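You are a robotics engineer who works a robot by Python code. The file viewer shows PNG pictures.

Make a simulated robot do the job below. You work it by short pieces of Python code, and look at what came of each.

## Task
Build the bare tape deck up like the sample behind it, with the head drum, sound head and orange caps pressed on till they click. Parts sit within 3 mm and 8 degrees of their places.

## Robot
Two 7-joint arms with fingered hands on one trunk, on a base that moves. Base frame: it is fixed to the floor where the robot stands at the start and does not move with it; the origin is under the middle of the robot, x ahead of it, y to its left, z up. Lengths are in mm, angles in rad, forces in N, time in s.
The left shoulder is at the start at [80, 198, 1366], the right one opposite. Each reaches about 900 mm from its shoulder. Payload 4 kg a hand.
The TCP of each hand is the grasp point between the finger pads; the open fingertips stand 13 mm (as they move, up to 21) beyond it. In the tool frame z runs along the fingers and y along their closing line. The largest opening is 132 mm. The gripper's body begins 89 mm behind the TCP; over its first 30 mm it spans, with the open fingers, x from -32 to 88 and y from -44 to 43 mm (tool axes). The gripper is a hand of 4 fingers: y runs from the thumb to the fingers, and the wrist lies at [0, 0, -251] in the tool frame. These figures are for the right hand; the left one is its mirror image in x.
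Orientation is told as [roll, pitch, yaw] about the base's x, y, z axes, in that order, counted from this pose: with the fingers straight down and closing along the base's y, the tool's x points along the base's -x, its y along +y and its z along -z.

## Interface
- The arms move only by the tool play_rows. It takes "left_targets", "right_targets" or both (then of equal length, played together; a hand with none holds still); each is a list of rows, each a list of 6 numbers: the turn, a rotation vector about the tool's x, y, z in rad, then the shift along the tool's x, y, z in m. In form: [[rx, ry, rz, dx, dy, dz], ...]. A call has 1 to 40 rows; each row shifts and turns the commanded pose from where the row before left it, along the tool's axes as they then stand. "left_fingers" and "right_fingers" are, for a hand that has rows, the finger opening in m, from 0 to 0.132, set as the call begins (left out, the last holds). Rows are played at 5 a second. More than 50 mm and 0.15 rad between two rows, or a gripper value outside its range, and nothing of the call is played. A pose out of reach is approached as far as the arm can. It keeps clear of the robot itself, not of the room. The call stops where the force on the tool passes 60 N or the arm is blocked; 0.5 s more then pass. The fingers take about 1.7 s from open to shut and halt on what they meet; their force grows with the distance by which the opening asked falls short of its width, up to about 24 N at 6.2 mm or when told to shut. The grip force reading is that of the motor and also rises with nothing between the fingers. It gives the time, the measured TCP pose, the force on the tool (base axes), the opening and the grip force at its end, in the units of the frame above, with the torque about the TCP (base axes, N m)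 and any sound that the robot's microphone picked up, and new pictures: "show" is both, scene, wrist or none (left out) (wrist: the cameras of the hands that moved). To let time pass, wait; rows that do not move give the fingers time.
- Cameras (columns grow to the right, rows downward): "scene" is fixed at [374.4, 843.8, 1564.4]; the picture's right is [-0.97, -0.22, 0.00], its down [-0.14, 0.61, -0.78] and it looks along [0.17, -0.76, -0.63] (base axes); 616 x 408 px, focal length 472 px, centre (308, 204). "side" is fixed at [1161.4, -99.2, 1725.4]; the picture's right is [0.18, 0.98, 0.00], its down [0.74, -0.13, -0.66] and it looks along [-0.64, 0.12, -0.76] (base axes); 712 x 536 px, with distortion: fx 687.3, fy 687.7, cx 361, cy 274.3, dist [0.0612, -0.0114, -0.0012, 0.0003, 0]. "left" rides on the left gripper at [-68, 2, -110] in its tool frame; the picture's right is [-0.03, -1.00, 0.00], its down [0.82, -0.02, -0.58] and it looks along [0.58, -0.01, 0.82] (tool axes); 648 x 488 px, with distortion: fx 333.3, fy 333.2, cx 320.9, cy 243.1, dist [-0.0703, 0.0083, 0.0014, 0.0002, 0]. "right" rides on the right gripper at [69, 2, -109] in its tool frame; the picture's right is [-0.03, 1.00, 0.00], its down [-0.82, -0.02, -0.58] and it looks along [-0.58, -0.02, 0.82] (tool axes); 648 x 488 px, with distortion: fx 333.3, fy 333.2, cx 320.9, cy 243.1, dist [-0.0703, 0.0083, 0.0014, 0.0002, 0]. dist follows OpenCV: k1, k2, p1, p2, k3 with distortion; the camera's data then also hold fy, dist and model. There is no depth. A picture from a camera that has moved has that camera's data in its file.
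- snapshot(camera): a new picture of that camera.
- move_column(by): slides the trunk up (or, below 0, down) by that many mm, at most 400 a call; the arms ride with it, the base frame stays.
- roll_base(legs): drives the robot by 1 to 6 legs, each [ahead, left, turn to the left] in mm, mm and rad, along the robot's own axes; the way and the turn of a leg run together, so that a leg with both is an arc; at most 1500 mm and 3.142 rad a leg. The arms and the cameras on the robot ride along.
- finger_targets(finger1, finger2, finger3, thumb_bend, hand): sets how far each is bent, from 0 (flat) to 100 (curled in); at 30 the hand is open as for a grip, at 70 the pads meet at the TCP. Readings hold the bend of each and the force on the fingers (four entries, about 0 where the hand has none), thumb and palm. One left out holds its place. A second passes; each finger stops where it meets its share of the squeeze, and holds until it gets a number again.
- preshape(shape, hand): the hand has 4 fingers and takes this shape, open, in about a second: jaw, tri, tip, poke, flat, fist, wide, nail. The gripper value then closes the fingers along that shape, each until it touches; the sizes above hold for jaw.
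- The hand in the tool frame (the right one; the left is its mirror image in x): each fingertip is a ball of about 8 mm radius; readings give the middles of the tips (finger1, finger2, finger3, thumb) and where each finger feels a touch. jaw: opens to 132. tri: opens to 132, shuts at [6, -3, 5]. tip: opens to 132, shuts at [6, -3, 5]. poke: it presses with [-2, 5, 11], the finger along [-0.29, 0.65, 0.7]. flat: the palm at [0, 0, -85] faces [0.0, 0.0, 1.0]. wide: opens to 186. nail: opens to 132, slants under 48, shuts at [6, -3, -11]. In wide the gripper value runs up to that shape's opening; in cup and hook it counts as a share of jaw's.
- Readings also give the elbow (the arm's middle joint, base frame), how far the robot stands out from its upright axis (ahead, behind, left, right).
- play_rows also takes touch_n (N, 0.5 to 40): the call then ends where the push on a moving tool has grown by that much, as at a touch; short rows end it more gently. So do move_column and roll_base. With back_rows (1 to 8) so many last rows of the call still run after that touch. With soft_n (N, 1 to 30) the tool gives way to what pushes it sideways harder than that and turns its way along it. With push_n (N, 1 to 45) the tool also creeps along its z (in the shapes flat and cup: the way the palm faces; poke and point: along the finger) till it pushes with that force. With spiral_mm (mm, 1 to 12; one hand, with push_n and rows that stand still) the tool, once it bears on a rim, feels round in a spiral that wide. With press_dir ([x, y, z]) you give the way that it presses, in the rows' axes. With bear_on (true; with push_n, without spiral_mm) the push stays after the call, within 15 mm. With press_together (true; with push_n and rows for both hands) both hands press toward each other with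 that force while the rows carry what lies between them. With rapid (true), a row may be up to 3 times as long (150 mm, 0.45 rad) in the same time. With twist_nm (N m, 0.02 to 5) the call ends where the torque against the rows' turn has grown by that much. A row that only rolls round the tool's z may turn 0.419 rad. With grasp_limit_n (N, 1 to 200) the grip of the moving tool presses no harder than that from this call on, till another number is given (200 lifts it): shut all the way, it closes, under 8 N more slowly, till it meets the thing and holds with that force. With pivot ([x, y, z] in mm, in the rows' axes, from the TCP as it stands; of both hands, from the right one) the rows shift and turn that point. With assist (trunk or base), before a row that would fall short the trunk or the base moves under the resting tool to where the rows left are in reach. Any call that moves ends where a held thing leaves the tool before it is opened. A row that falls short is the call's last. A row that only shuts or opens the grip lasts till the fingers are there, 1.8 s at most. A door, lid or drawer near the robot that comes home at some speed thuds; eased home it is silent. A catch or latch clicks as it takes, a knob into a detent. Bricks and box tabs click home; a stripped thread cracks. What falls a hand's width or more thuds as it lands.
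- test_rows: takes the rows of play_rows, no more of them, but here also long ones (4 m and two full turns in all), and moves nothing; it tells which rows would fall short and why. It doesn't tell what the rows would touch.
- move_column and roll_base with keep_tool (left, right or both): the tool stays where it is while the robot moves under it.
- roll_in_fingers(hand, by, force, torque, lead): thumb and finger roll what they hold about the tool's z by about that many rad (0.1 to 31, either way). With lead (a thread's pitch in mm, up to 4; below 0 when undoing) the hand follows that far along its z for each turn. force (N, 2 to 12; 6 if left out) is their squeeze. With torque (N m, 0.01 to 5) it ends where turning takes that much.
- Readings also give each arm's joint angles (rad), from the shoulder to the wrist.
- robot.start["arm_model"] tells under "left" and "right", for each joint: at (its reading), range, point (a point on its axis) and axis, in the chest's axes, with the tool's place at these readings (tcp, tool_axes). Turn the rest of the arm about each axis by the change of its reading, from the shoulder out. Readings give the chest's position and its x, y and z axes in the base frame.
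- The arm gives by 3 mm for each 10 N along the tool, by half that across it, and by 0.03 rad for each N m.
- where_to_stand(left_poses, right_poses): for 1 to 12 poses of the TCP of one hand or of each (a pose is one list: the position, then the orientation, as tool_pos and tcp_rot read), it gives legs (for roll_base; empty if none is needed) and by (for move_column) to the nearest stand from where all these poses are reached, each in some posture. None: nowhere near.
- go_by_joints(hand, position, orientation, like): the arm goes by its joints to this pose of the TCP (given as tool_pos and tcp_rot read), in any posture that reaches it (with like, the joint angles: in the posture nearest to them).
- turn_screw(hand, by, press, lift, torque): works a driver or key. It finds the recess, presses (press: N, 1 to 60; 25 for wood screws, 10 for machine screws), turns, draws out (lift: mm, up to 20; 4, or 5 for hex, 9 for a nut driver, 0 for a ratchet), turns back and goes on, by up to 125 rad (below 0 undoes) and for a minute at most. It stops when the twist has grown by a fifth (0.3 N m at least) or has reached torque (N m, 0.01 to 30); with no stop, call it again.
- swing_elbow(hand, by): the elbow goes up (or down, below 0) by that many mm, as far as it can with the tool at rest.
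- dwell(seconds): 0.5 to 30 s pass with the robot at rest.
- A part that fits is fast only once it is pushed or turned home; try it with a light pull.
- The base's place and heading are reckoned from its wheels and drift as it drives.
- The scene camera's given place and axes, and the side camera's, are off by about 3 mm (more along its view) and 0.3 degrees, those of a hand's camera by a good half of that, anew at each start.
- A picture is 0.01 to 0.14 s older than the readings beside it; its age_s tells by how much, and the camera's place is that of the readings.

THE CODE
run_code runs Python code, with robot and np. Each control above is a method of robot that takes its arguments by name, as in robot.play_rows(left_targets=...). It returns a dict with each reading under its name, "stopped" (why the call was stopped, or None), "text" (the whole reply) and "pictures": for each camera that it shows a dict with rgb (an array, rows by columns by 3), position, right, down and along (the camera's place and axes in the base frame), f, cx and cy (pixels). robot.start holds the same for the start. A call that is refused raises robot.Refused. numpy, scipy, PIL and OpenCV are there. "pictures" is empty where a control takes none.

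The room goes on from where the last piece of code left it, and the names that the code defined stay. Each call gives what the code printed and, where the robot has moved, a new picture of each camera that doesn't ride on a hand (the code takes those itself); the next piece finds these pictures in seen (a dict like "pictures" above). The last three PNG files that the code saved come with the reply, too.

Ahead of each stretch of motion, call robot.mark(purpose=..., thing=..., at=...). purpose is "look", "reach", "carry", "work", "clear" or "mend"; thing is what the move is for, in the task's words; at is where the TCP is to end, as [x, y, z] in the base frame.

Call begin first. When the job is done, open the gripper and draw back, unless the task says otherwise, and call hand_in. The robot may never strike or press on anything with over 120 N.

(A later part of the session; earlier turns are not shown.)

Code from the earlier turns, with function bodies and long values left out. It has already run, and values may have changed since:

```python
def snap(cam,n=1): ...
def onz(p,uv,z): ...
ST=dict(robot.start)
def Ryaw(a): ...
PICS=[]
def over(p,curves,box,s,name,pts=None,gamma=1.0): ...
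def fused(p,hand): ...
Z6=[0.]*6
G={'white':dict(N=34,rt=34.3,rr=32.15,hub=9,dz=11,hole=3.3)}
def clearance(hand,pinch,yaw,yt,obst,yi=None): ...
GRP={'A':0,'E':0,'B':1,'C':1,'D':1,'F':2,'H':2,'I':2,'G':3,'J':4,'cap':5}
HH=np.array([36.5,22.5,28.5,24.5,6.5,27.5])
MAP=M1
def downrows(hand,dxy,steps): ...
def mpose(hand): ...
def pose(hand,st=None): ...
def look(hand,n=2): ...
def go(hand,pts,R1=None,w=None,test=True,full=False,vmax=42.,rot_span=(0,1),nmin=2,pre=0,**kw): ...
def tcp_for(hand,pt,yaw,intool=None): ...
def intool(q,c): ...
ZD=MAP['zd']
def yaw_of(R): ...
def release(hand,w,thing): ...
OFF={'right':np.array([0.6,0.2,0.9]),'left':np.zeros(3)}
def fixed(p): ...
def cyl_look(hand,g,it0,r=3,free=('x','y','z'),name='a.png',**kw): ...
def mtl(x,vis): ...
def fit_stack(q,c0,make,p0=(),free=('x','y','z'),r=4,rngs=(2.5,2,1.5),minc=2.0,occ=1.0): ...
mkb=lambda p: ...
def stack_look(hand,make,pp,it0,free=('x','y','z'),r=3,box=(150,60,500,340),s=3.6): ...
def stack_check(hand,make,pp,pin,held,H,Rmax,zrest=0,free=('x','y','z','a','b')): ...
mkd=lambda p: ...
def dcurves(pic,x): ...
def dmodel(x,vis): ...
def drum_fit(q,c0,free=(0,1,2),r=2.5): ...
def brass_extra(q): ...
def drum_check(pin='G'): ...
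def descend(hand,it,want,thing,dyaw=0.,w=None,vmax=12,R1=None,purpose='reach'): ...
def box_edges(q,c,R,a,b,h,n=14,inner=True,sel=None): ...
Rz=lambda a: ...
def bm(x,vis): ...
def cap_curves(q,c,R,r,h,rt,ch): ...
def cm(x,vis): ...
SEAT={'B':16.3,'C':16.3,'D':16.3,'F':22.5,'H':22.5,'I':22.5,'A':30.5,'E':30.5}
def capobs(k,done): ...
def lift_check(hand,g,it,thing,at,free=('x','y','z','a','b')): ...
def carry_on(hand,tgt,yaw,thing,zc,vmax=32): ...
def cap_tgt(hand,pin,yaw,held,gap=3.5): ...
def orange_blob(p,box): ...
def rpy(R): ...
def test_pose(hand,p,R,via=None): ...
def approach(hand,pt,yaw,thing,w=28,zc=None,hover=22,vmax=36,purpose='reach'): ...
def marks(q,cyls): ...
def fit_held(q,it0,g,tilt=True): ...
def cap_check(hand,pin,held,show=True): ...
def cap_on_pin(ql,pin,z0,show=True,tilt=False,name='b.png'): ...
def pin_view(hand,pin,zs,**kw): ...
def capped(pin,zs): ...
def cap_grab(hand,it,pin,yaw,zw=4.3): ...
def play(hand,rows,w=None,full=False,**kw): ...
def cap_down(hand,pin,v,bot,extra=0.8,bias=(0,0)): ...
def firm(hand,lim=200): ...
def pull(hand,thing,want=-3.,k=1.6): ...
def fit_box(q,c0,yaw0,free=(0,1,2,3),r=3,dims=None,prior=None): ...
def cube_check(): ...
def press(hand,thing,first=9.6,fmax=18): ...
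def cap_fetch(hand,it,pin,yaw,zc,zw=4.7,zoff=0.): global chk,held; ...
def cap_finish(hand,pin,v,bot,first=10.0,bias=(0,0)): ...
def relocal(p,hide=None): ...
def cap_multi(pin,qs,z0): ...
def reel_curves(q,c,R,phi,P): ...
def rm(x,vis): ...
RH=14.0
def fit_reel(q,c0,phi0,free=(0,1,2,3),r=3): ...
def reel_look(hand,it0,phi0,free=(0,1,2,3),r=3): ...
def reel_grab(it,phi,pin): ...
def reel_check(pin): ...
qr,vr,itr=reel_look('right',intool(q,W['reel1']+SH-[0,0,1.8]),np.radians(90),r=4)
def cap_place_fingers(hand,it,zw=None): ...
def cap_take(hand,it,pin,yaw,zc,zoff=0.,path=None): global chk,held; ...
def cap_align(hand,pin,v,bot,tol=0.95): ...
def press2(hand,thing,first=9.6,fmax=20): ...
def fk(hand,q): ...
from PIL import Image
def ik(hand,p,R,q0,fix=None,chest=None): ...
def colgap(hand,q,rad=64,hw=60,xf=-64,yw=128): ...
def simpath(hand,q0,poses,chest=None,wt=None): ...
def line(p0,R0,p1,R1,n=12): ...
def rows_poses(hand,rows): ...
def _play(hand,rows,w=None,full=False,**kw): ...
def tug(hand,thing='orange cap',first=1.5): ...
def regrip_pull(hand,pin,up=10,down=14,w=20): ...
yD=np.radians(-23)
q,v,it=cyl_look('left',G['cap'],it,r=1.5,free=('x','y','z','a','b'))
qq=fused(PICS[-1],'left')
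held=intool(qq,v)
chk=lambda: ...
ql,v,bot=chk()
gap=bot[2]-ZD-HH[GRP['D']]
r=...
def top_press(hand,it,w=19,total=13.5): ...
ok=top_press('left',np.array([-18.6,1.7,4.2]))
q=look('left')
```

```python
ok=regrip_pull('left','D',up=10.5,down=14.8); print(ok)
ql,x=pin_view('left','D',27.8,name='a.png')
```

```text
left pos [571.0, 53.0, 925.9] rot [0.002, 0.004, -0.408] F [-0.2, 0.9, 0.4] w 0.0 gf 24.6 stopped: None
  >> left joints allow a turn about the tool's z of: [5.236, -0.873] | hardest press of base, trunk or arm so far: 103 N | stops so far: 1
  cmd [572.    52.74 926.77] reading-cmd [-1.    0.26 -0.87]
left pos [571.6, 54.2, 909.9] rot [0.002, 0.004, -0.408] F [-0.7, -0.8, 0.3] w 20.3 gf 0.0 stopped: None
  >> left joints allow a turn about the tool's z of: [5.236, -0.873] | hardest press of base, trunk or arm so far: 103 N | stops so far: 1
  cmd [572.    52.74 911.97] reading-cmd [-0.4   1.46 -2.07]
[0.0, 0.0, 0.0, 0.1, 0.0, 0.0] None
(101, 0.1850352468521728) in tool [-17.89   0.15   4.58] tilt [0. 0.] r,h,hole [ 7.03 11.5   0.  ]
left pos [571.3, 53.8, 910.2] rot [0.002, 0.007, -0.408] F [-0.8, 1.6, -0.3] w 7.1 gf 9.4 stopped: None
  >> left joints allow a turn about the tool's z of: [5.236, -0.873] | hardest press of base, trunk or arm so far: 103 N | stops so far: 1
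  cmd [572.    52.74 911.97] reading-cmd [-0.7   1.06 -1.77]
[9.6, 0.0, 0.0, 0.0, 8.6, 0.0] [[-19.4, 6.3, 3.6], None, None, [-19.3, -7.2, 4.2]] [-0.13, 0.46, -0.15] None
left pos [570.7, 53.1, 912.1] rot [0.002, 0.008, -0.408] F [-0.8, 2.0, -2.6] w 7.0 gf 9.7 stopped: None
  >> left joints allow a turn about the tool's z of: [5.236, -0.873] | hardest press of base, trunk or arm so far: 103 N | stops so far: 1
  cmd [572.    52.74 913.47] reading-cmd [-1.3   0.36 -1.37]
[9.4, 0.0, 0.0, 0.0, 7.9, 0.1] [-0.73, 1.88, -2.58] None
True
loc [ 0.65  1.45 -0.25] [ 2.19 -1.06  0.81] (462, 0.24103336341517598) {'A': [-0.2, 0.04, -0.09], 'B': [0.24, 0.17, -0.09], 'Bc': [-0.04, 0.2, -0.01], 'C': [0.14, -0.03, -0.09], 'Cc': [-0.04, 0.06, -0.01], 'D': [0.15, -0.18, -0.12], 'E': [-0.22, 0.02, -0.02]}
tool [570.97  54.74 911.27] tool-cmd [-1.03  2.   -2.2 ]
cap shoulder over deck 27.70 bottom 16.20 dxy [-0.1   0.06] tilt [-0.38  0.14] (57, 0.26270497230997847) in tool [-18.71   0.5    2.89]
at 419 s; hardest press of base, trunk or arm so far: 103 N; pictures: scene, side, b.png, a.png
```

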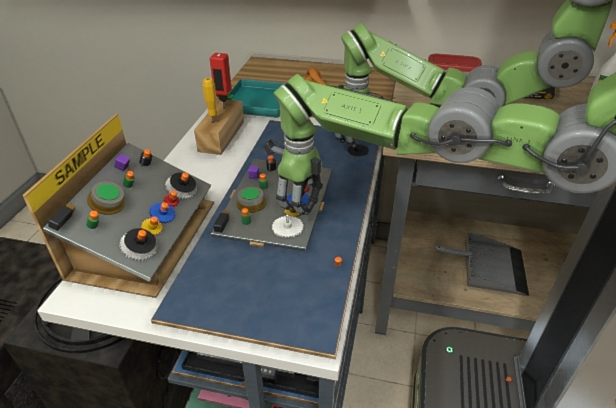

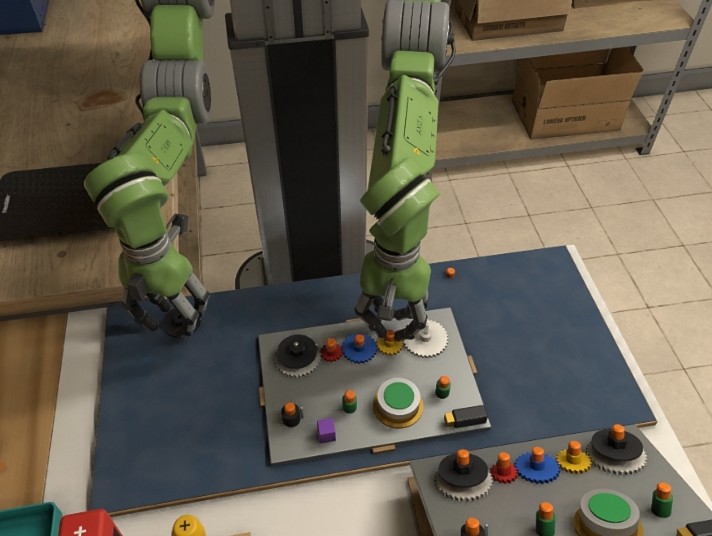

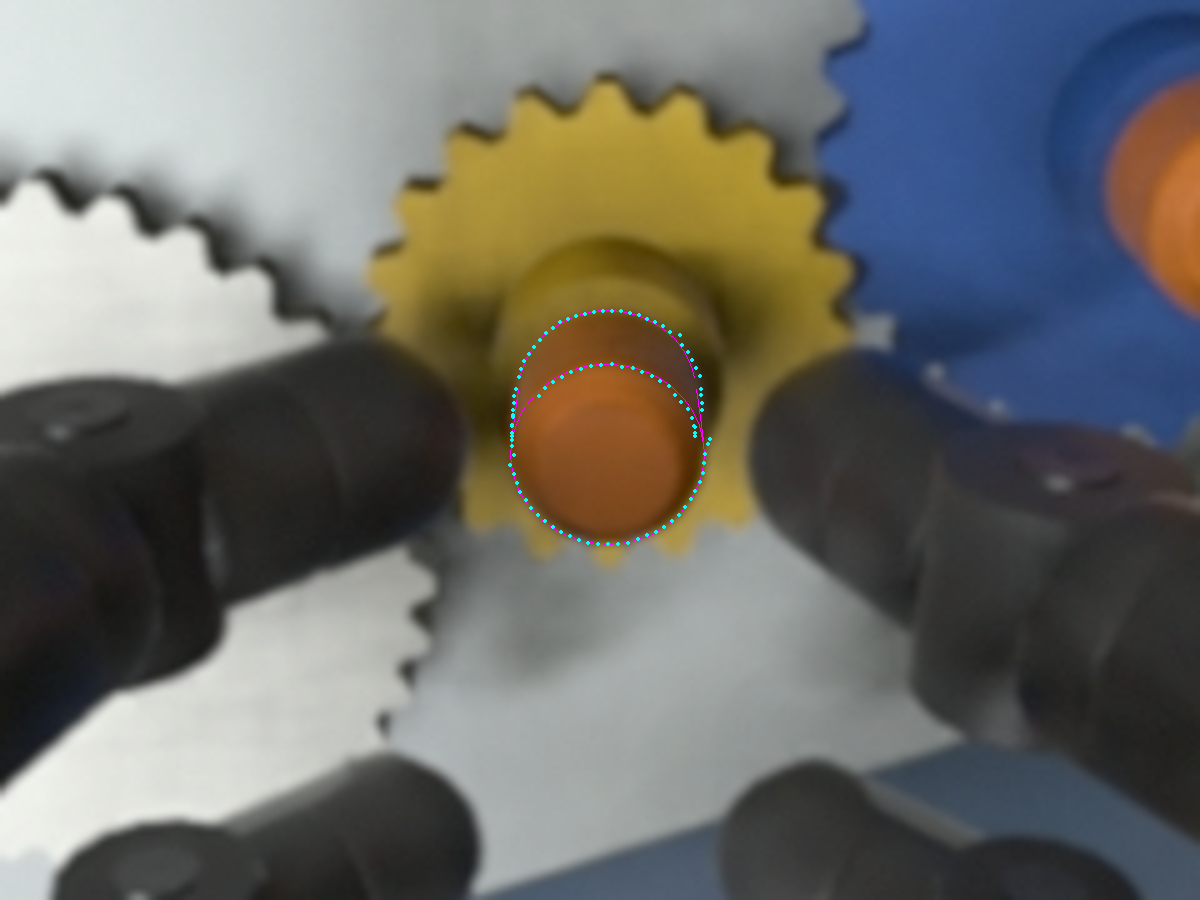

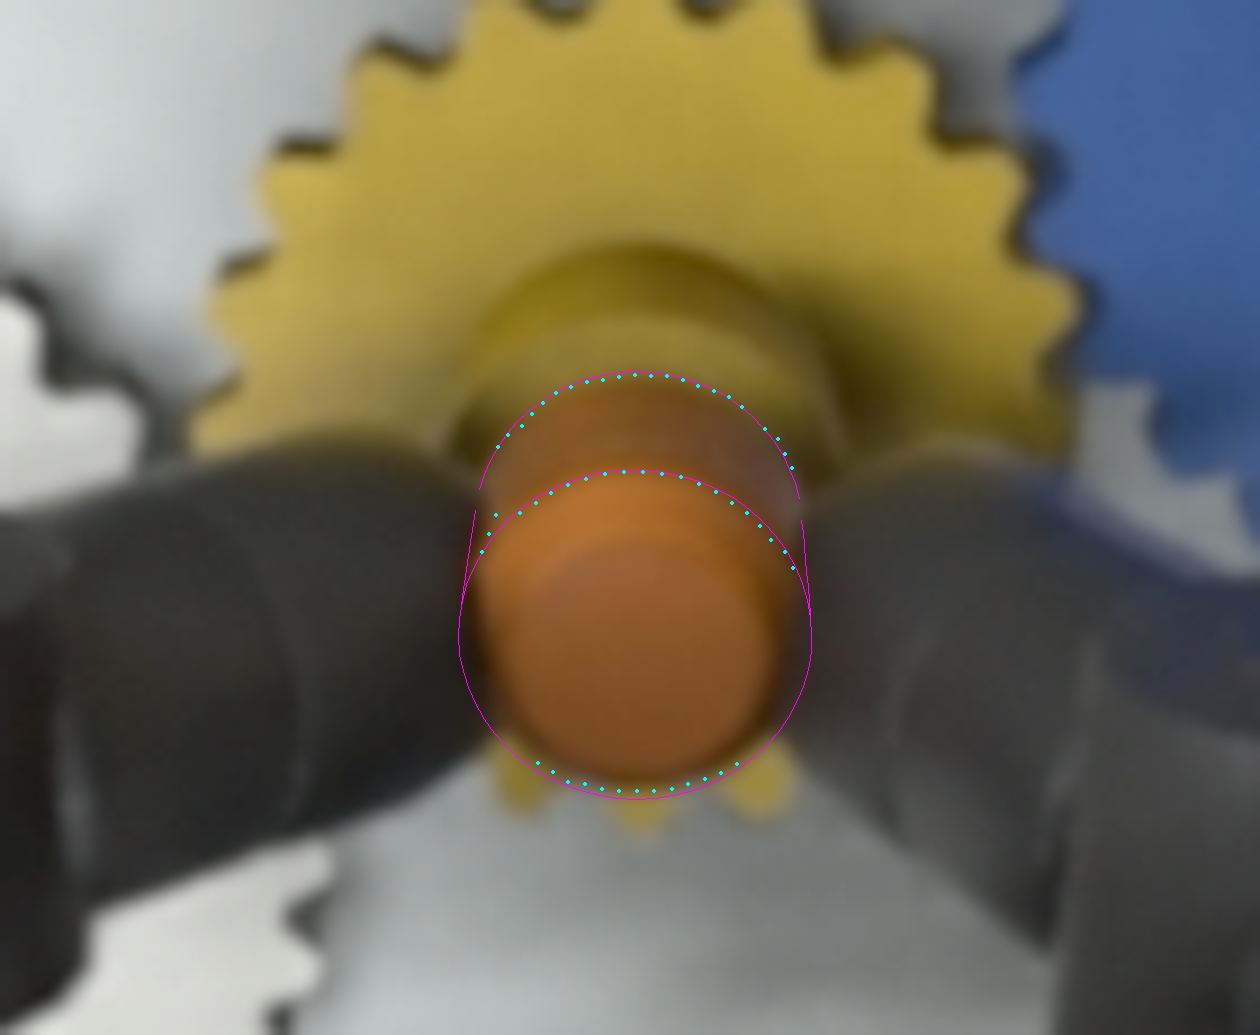

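```python
capped('D',27.6)
sc=snap('scene',3); sd=snap('side',3)
Image.fromarray(np.clip(sc['rgb'],0,255).astype(np.uint8)).crop((316,60,616,408)).resize((1200,1392),Image.BICUBIC).save('a.png')
Image.fromarray(np.clip(sd['rgb'],0,255).astype(np.uint8)).crop((0,0,420,400)).resize((1260,1200),Image.BICUBIC).save('b.png')
```

```text
at 419 s; hardest press of base, trunk or arm so far: 103 N; pictures: a.png, b.png
```

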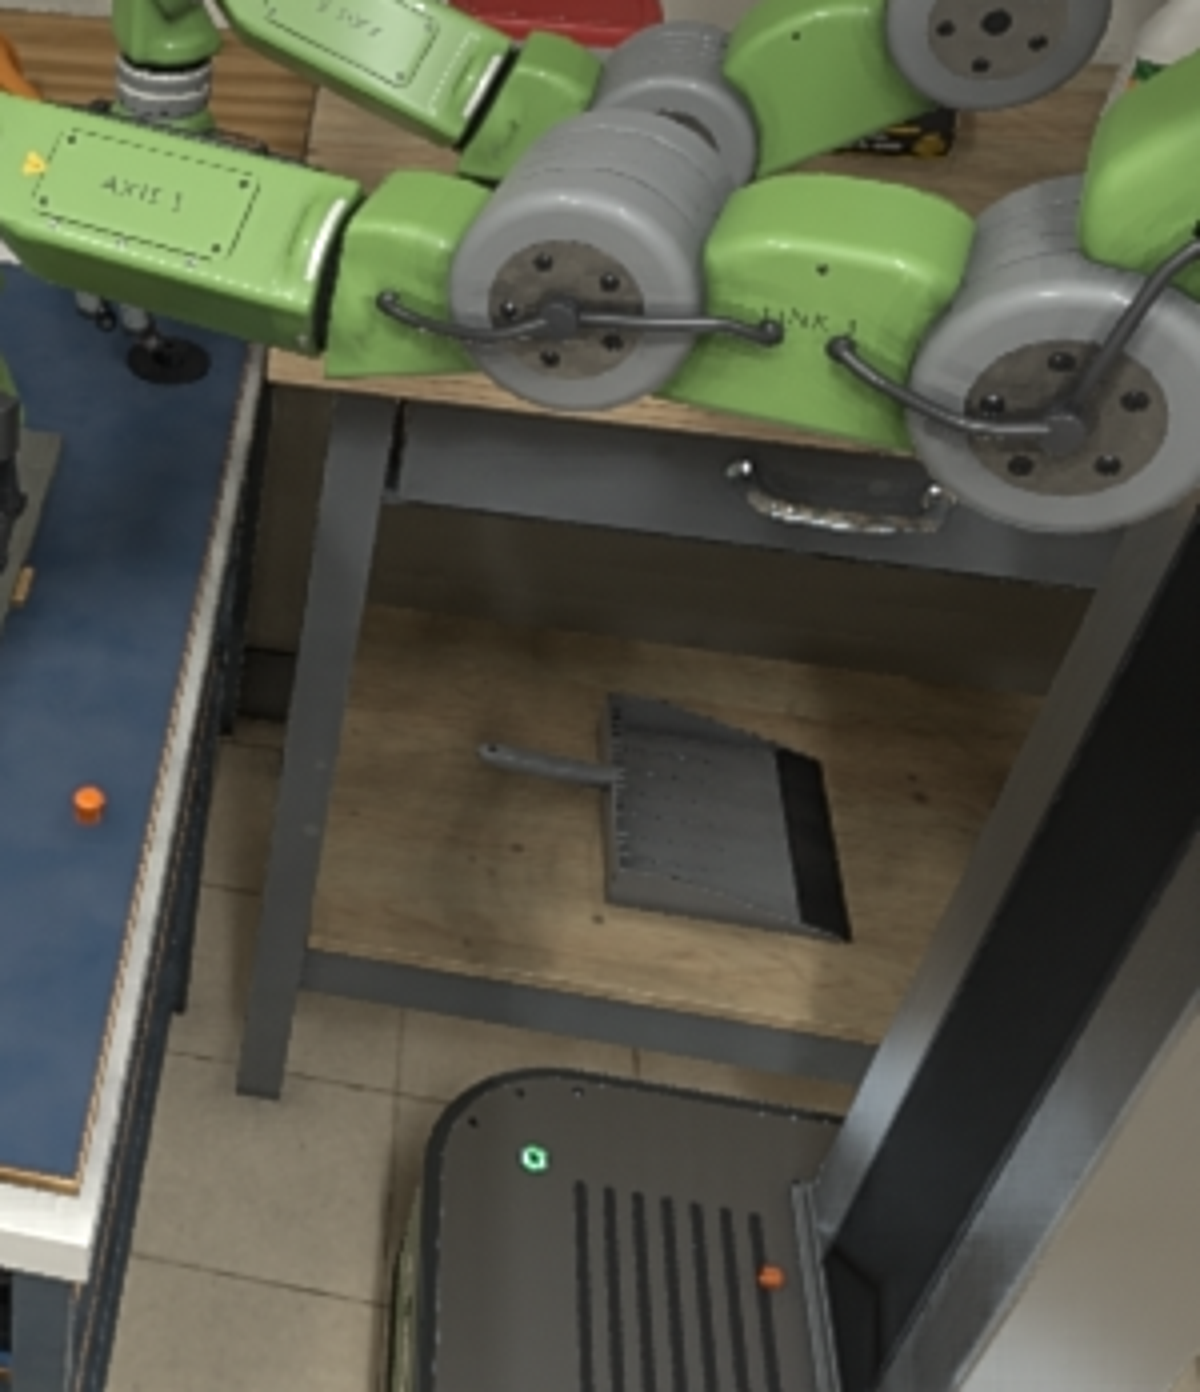

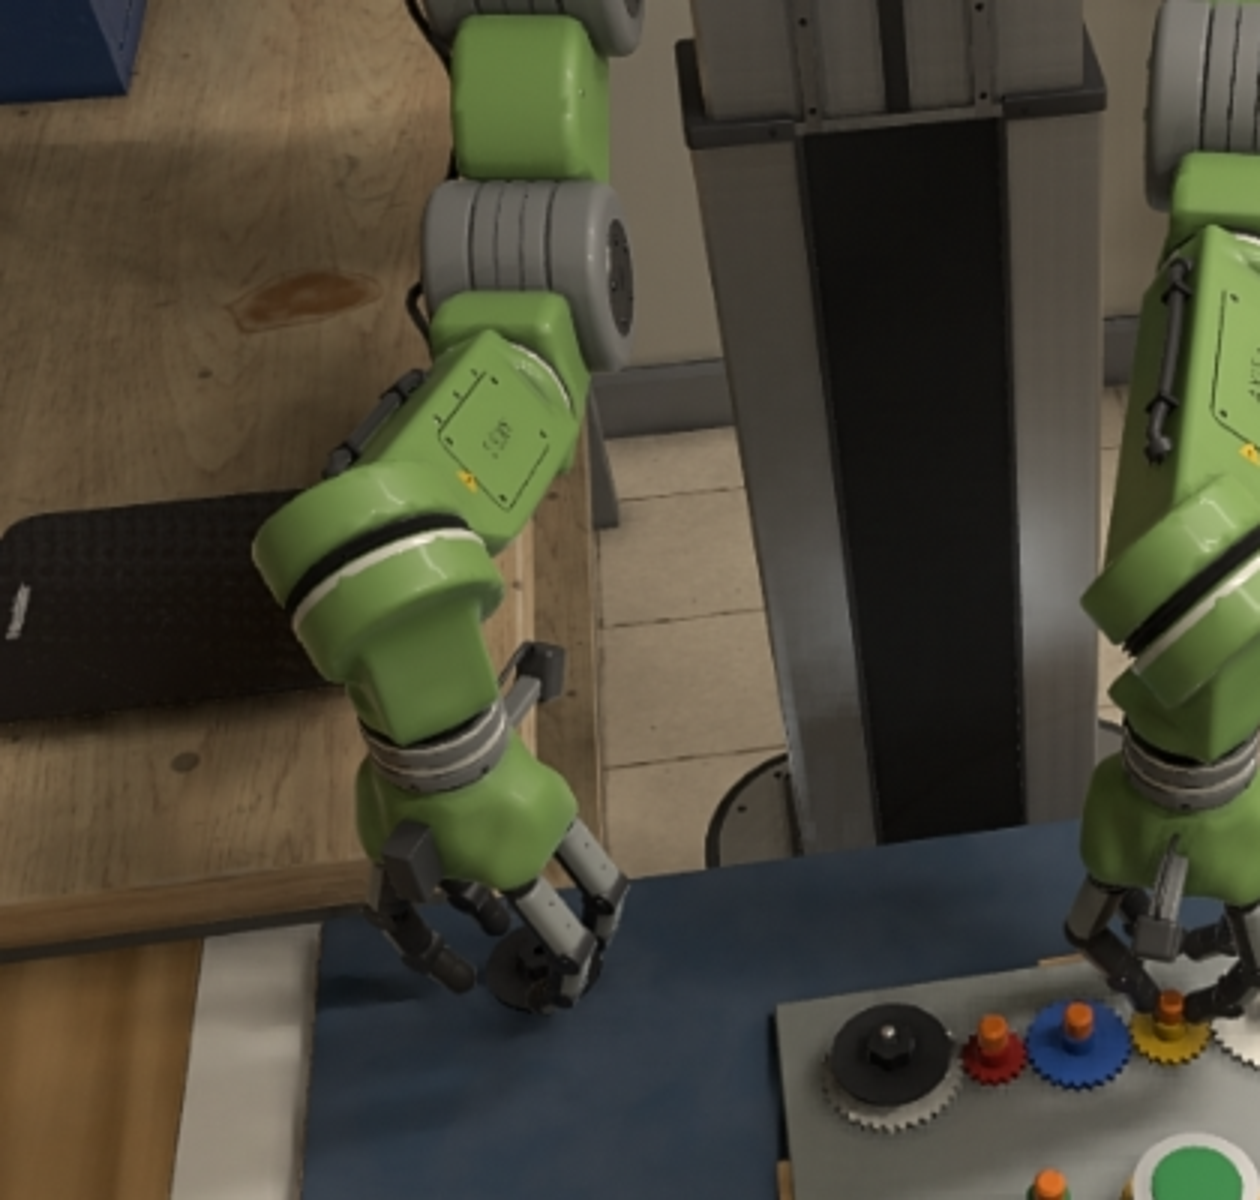

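```python
SCq,SDq=fixed(sc),fixed(sd)
S=lambda x,y:np.array([316+x/4-0.375,60+y/4-0.375]); D=lambda x,y:np.array([x/3-0.33,y/3-0.33])
print('leg foot',onz(SCq,S(258,1097),0),'rear leg foot (side)',onz(SDq,D(610,527),0))
for z in (860,880,900,920,940):
    print(z,'side edge',onz(SDq,D(530,640),z).round(0),onz(SDq,D(300,875),z).round(0),'scene corner',onz(SCq,S(270,352),z).round(0),onz(SCq,S(660,398),z).round(0))
uv,wt=orange_blob(sc,(500,370,522,392)); print(uv,wt,onz(SCq,uv,263))
print('flange',[onz(SCq,S(*p),z).round(0) for p in ((795,1190),(826,1390)) for z in (256,270)],'column foot',onz(SCq,S(830,1250),270).round(0))
print('base edge',[onz(SCq,S(*p),256).round(0) for p in ((430,1250),(430,1390),(600,1075),(800,1110))])
print('table',onz(SCq,S(85,1245),868).round(0),onz(SCq,S(185,1005),0).round(0),ST['chest position'],ST['robot x, y, heading'])
```

```text
leg foot [[ 351.68 -324.14    0.  ]] rear leg foot (side) [[-884.04 -335.48    0.  ]]
860 side edge [[ 226. -269.  860.]] [[ 389. -391.  860.]] scene corner [[ 421. -305.  860.]] [[ 159. -304.  860.]]
880 side edge [[ 248. -265.  880.]] [[ 406. -385.  880.]] scene corner [[ 419. -273.  880.]] [[ 165. -272.  880.]]
900 side edge [[ 269. -261.  900.]] [[ 424. -378.  900.]] scene corner [[ 418. -240.  900.]] [[ 171. -239.  900.]]
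920 side edge [[ 291. -257.  920.]] [[ 442. -371.  920.]] scene corner [[ 417. -208.  920.]] [[ 177. -207.  920.]]
940 side edge [[ 312. -254.  940.]] [[ 460. -365.  940.]] scene corner [[ 415. -175.  940.]] [[ 183. -174.  940.]]
[508.34 378.81] 1619.0 [[-37.36 -52.14 263.  ]]
flange [array([[ -66., -139.,  256.]]), array([[ -61., -129.,  270.]]), array([[-69.,  28., 256.]]), array([[-65.,  36., 270.]])] column foot [[-81. -80. 270.]]
base edge [array([[212., -23., 256.]]), array([[208.,  90., 256.]]), array([[  80., -218.,  256.]]), array([[ -78., -218.,  256.]])]
table [[425. 409. 868.]] [[ 437. -421.    0.]] [-9.6, -0.4, 1363.9] [-11.6, 0.9, 0.004]
at 419 s; hardest press of base, trunk or arm so far: 103 N; pictures: none, as the robot has not moved
```

```python
release('left',21,'orange cap')
p0=pose('left')[0]; tgt=np.array([285,572,965.])
robot.mark(purpose='clear',thing='orange cap',at=list(tgt))
r=go('left',[p0+[0,0,22],p0+[-6,22,45],np.array([525,260,966.]),np.array([420,450,966.]),tgt],Ryaw(np.radians(25)),vmax=45,rot_span=(0.2,1))
print(r.get('heard'),ST['left_joint angles'],colgap('left',ST['left_joint angles']))
q,vr,itr=reel_look('right',itr,vr[3],r=4)
```

```text
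left pos [571.2, 53.3, 910.8] rot [0.002, 0.005, -0.405] F [-0.1, 0.3, -0.6] w 21.7 gf 0.1 stopped: None
  >> left joints allow a turn about the tool's z of: [5.236, -0.873] | hardest press of base, trunk or arm so far: 103 N | stops so far: 1
  cmd [572.    52.74 913.47] reading-cmd [-0.8   0.56 -2.67]
left pos [284.5, 571.5, 965.8] rot [0.0, 0.002, 0.433] F [0.5, 0.4, -0.5] w 21.7 gf 0.1 stopped: None
  >> left joints allow a turn about the tool's z of: [5.236, -1.222] | hardest press of base, trunk or arm so far: 103 N | stops so far: 1
  cmd [285. 572. 965.] reading-cmd [-0.5 -0.5  0.8]
None [1.042, -0.265, 1.564, 0.482, 0.794, -2.227, 1.752] 36.84332123623014
(224, 0.24198636460033845) in tool [18.49 -2.08 21.84] lobes 90.7 hand -26.8 tilt [0. 0.]
at 426 s; hardest press of base, trunk or arm so far: 103 N; pictures: scene, side, a.png
```

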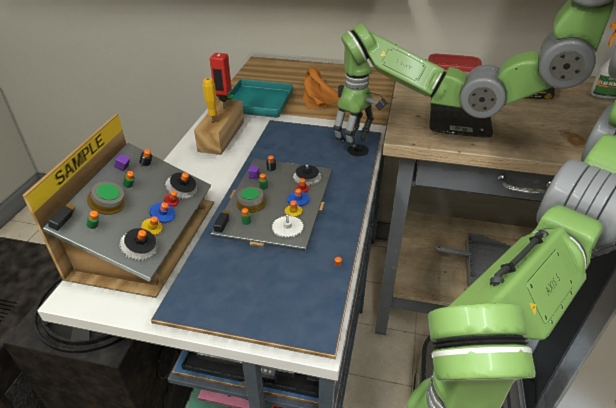

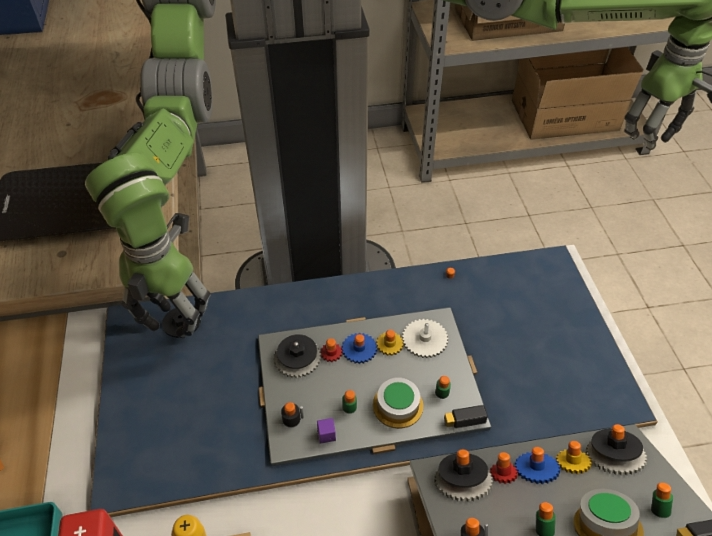

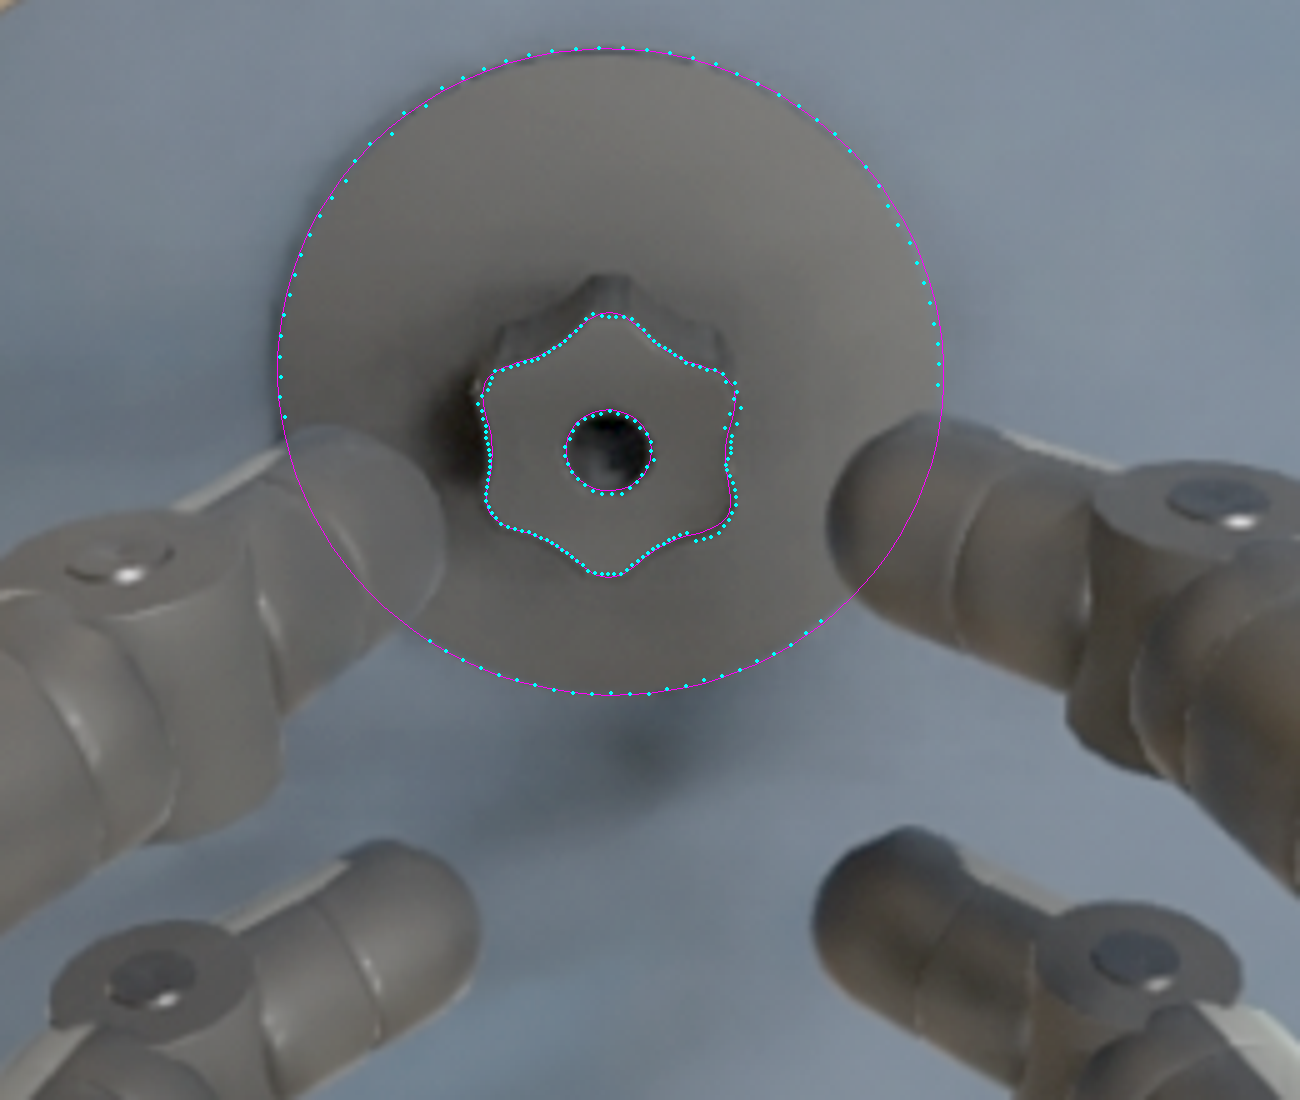

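```python
dy=vr[3]-np.radians(120)-yaw_of(mpose('right')[1]); print(np.degrees(dy))
descend('right',itr,[18,-0.2,4.5],'reel table',dyaw=dy,w=27)
q,v,it=reel_look('right',[18,-0.2,4.5],vr[3],r=3); print(ST['right_contact_force'],ST['right_finger forces'])
```

```text
-2.5250005111014566
right pos [500.0, -268.2, 889.1] rot [0.003, 0.005, -0.515] F [-0.6, -0.5, 1.0] w 27.4 gf 0.0 stopped: None
  >> right joints allow a turn about the tool's z of: [2.094, -4.189] | hardest press of base, trunk or arm so far: 103 N | stops so far: 1
  cmd [ 498.7  -268.18  892.05] reading-cmd [ 1.3  -0.02 -2.95]
(219, 0.24006578137026424) in tool [18.22 -0.68  3.08] lobes 91.0 hand -29.5 tilt [0. 0.]
[-0.6, -0.5, 1.0] [0.1, 0.1, 0.0, 0.0, 0.0, 0.1]
at 427 s; hardest press of base, trunk or arm so far: 103 N; pictures: scene, side, a.png
```

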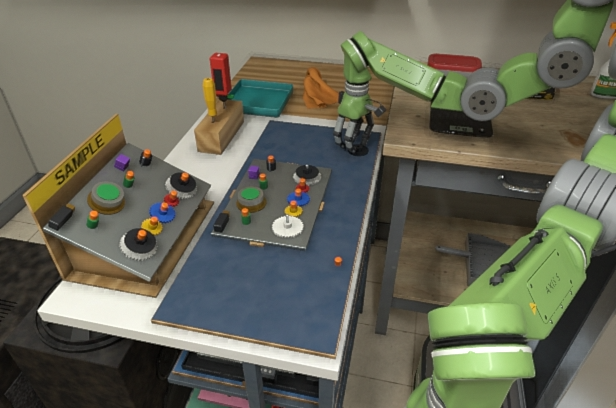

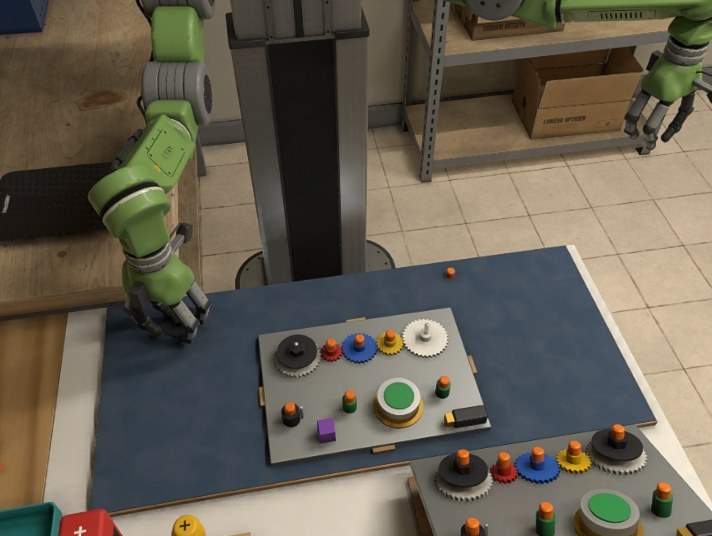

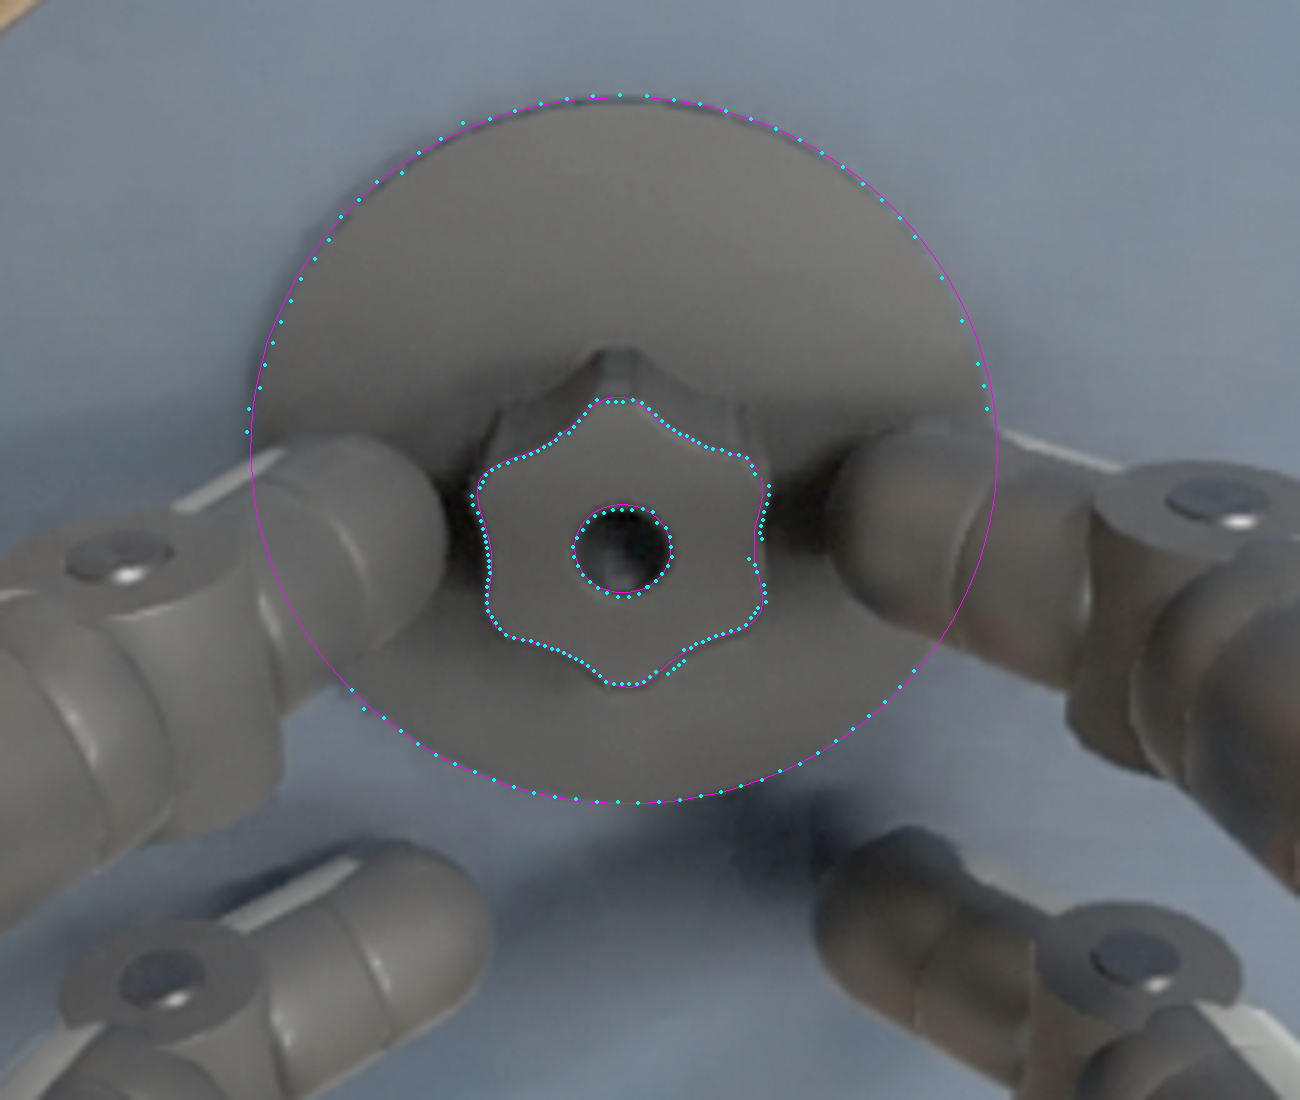

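```python
r=play('right',[Z6]*5,w=0,grasp_limit_n=10); ff=ST['right_finger forces']; print(ST['right_fingertips'],ff,r.get('right_touch'))
q,v,it=reel_look('right',[18,-0.3,3.2],v[3],r=2)
if min(ff[0],ff[4])>5:
    robot.mark(purpose='carry',thing='reel table',at=list(tcp_for('right',np.r_[MAP['xy']['E'],ZD+55],np.radians(-30),it)))
    r=play('right',[[0,0,0,0,0,-0.004],[0,0,0,0,0,-0.008]]); print(ST['right_finger forces'],r.get('right_touch'))
    q,v,it2=reel_look('right',it,v[3],free=(0,1,2,3,4,5),r=1.5); print('moved',it2-it, RH)
```

```text
right pos [499.9, -268.2, 889.4] rot [0.003, 0.004, -0.515] F [-0.2, -0.2, 0.9] w 12.4 gf 9.8 stopped: None
  >> right joints allow a turn about the tool's z of: [2.094, -4.189] | hardest press of base, trunk or arm so far: 103 N | stops so far: 1
  cmd [ 498.7  -268.18  892.05] reading-cmd [ 1.2  -0.02 -2.65]
[[17.8, 14.7, 5.7], [-17.5, 5.4, 3.4], [-17.9, -6.1, 3.6], [19.2, -16.5, 3.8]] [8.7, 0.0, 0.0, 0.1, 8.8, 0.1] [[17.8, 10.3, 5.1], None, None, [19.0, -10.0, 3.4]]
(183, 0.21077037704200968) in tool [17.9  -0.08  3.21] lobes 90.6 hand -29.5 tilt [0. 0.]
right pos [498.7, -268.1, 902.3] rot [0.004, 0.006, -0.515] F [0.1, 0.2, 0.2] w 11.4 gf 9.6 stopped: None
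  >> right joints allow a turn about the tool's z of: [2.094, -4.189] | hardest press of base, trunk or arm so far: 103 N | stops so far: 1
  cmd [ 498.7  -268.18  904.05] reading-cmd [ 0.    0.08 -1.75]
[8.7, 0.1, 0.0, 0.0, 8.7, 0.1] [[18.1, 9.3, 4.5], None, None, [19.4, -10.9, 4.3]]
(182, 0.1643564139418669) in tool [17.7  -0.07  3.66] lobes 90.4 hand -29.5 tilt [-0.52  0.46]
moved [-0.2   0.01  0.46] 14.0
at 429 s; hardest press of base, trunk or arm so far: 103 N; pictures: scene, side, a.png
```

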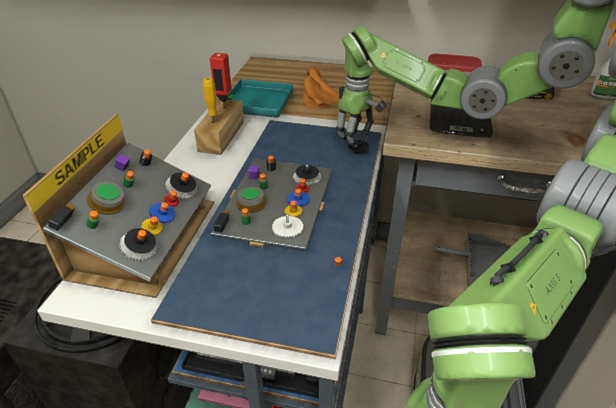

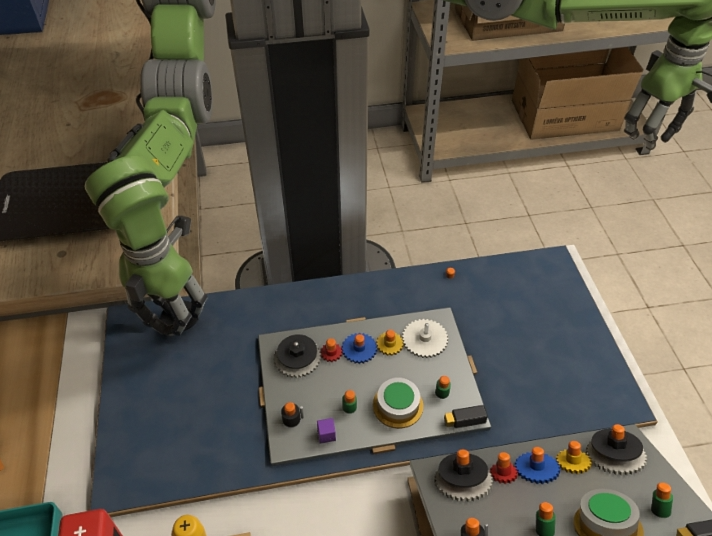

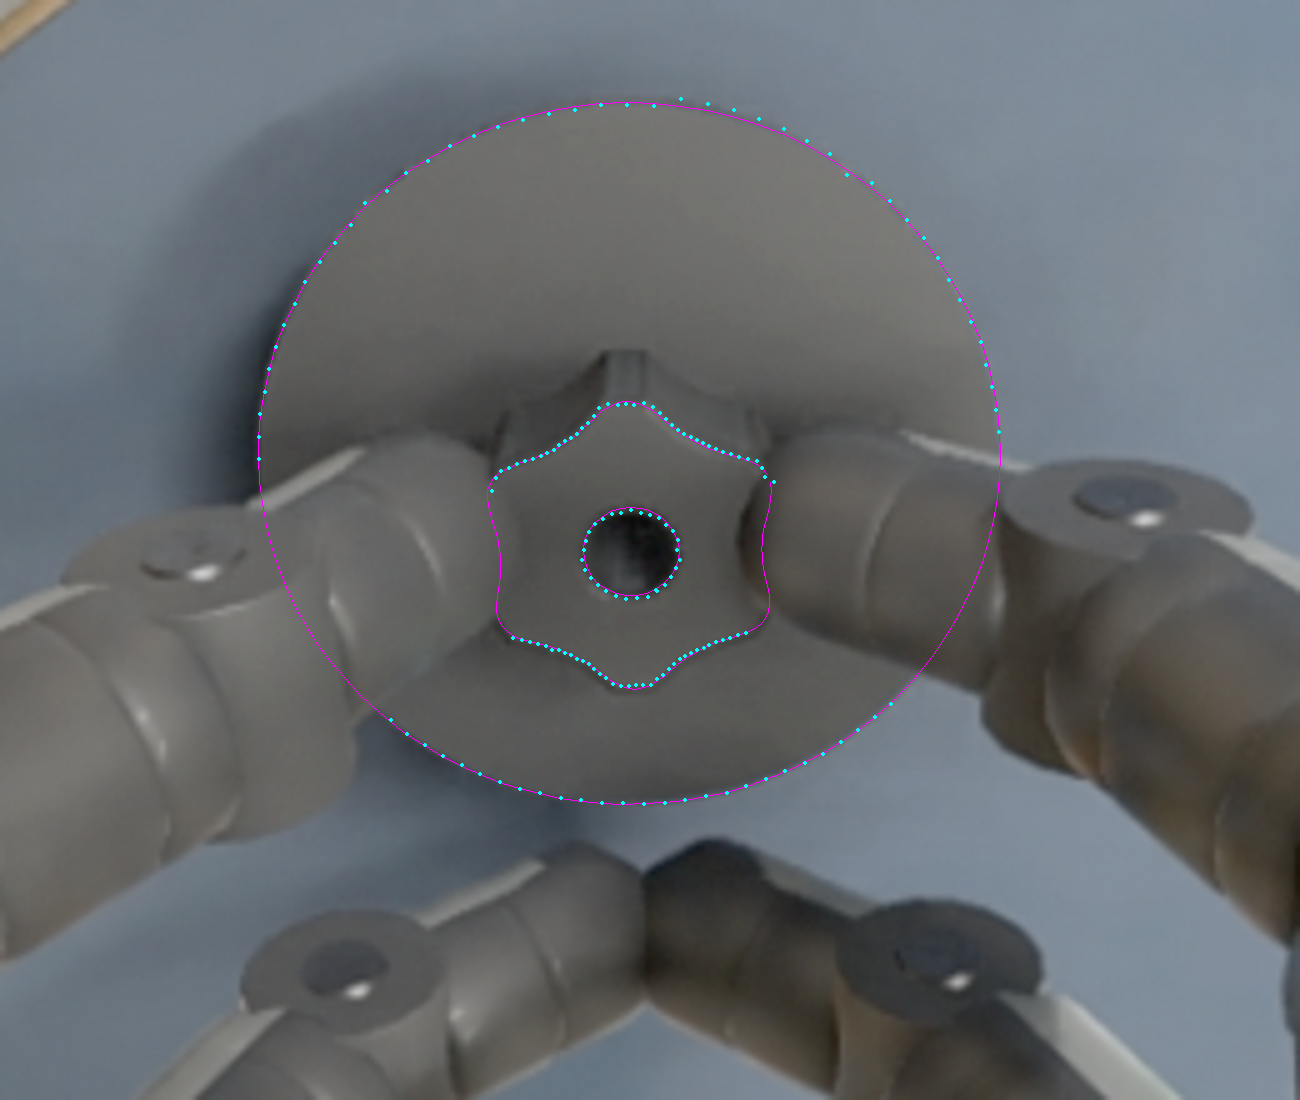

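```python
held=it2.copy(); yE=yaw_of(pose('right')[1])-np.radians(0.4); print(np.degrees(yE))
ob=capobs('E',['B','C','D','H','I','F','J'])
print(clearance('right',np.r_[MAP['xy']['E'],ZD+29],yE,15.5,ob,yi=5),clearance('right',np.r_[MAP['xy']['E'],ZD+29],yE,21.5,ob))
OFF['right']=np.array([0.6,0.0,-0.5])
tgt=tcp_for('right',np.r_[MAP['xy']['E'],ZD+37+4+RH]-OFF['right'],yE,held)
r=carry_on('right',tgt,yE,'reel table',zc=950,vmax=28); print(ST['right_finger forces'],r.get('right_touch'))
if not r['stopped']: ql,v,bot=reel_check('E')
```

```text
-29.92500051110145
[(np.float64(13.5), 'cD'), (np.float64(13.9), 'ctD')] [(np.float64(7.5), 'cD'), (np.float64(7.8), 'ctD')]
right pos [604.1, 94.1, 941.3] rot [0.003, 0.003, -0.513] F [0.2, -0.3, -0.1] w 11.4 gf 10.1 stopped: None
  >> right joints allow a turn about the tool's z of: [1.047, -5.061] | hardest press of base, trunk or arm so far: 103 N | stops so far: 1
  cmd [603.3   93.01 939.7 ] reading-cmd [0.8  1.09 1.6 ]
[8.6, 0.0, 0.1, 0.0, 8.8, 0.0] [[18.0, 10.4, 4.4], None, None, [18.4, -10.4, 5.5]]
loc [-0.03  2.41 -0.86] [ 0.42 -1.59 -1.42] (431, 0.2458817685721539) {'A': [0.05, -0.03, -0.35], 'C': [0.45, -0.01, -0.1], 'D': [0.36, -0.06, -0.08], 'E': [0.05, 0.09, -0.31], 'Fr': [0.07, -0.07, -0.04], 'Gd': [-0.05, 0.46, 0.06], 'Hc': [-0.02, -0.02, -0.0], 'Hr': [0.07, 0.07, 0.0]}
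reel [588.25 104.79 937.45] lobes,tilt deg [90.39 -0.42  0.61] (184, 0.23286944086719838) in tool [17.72 -0.03  3.48] tool-cmd [0.39 3.06 1.18]
pin - bore(bottom) [ 0.42 -2.9 ] (top) [ 0.27 -3.01] gap to pin top 5.71 to rest 26.91
at 434 s; hardest press of base, trunk or arm so far: 103 N; pictures: scene, side, a.png
```

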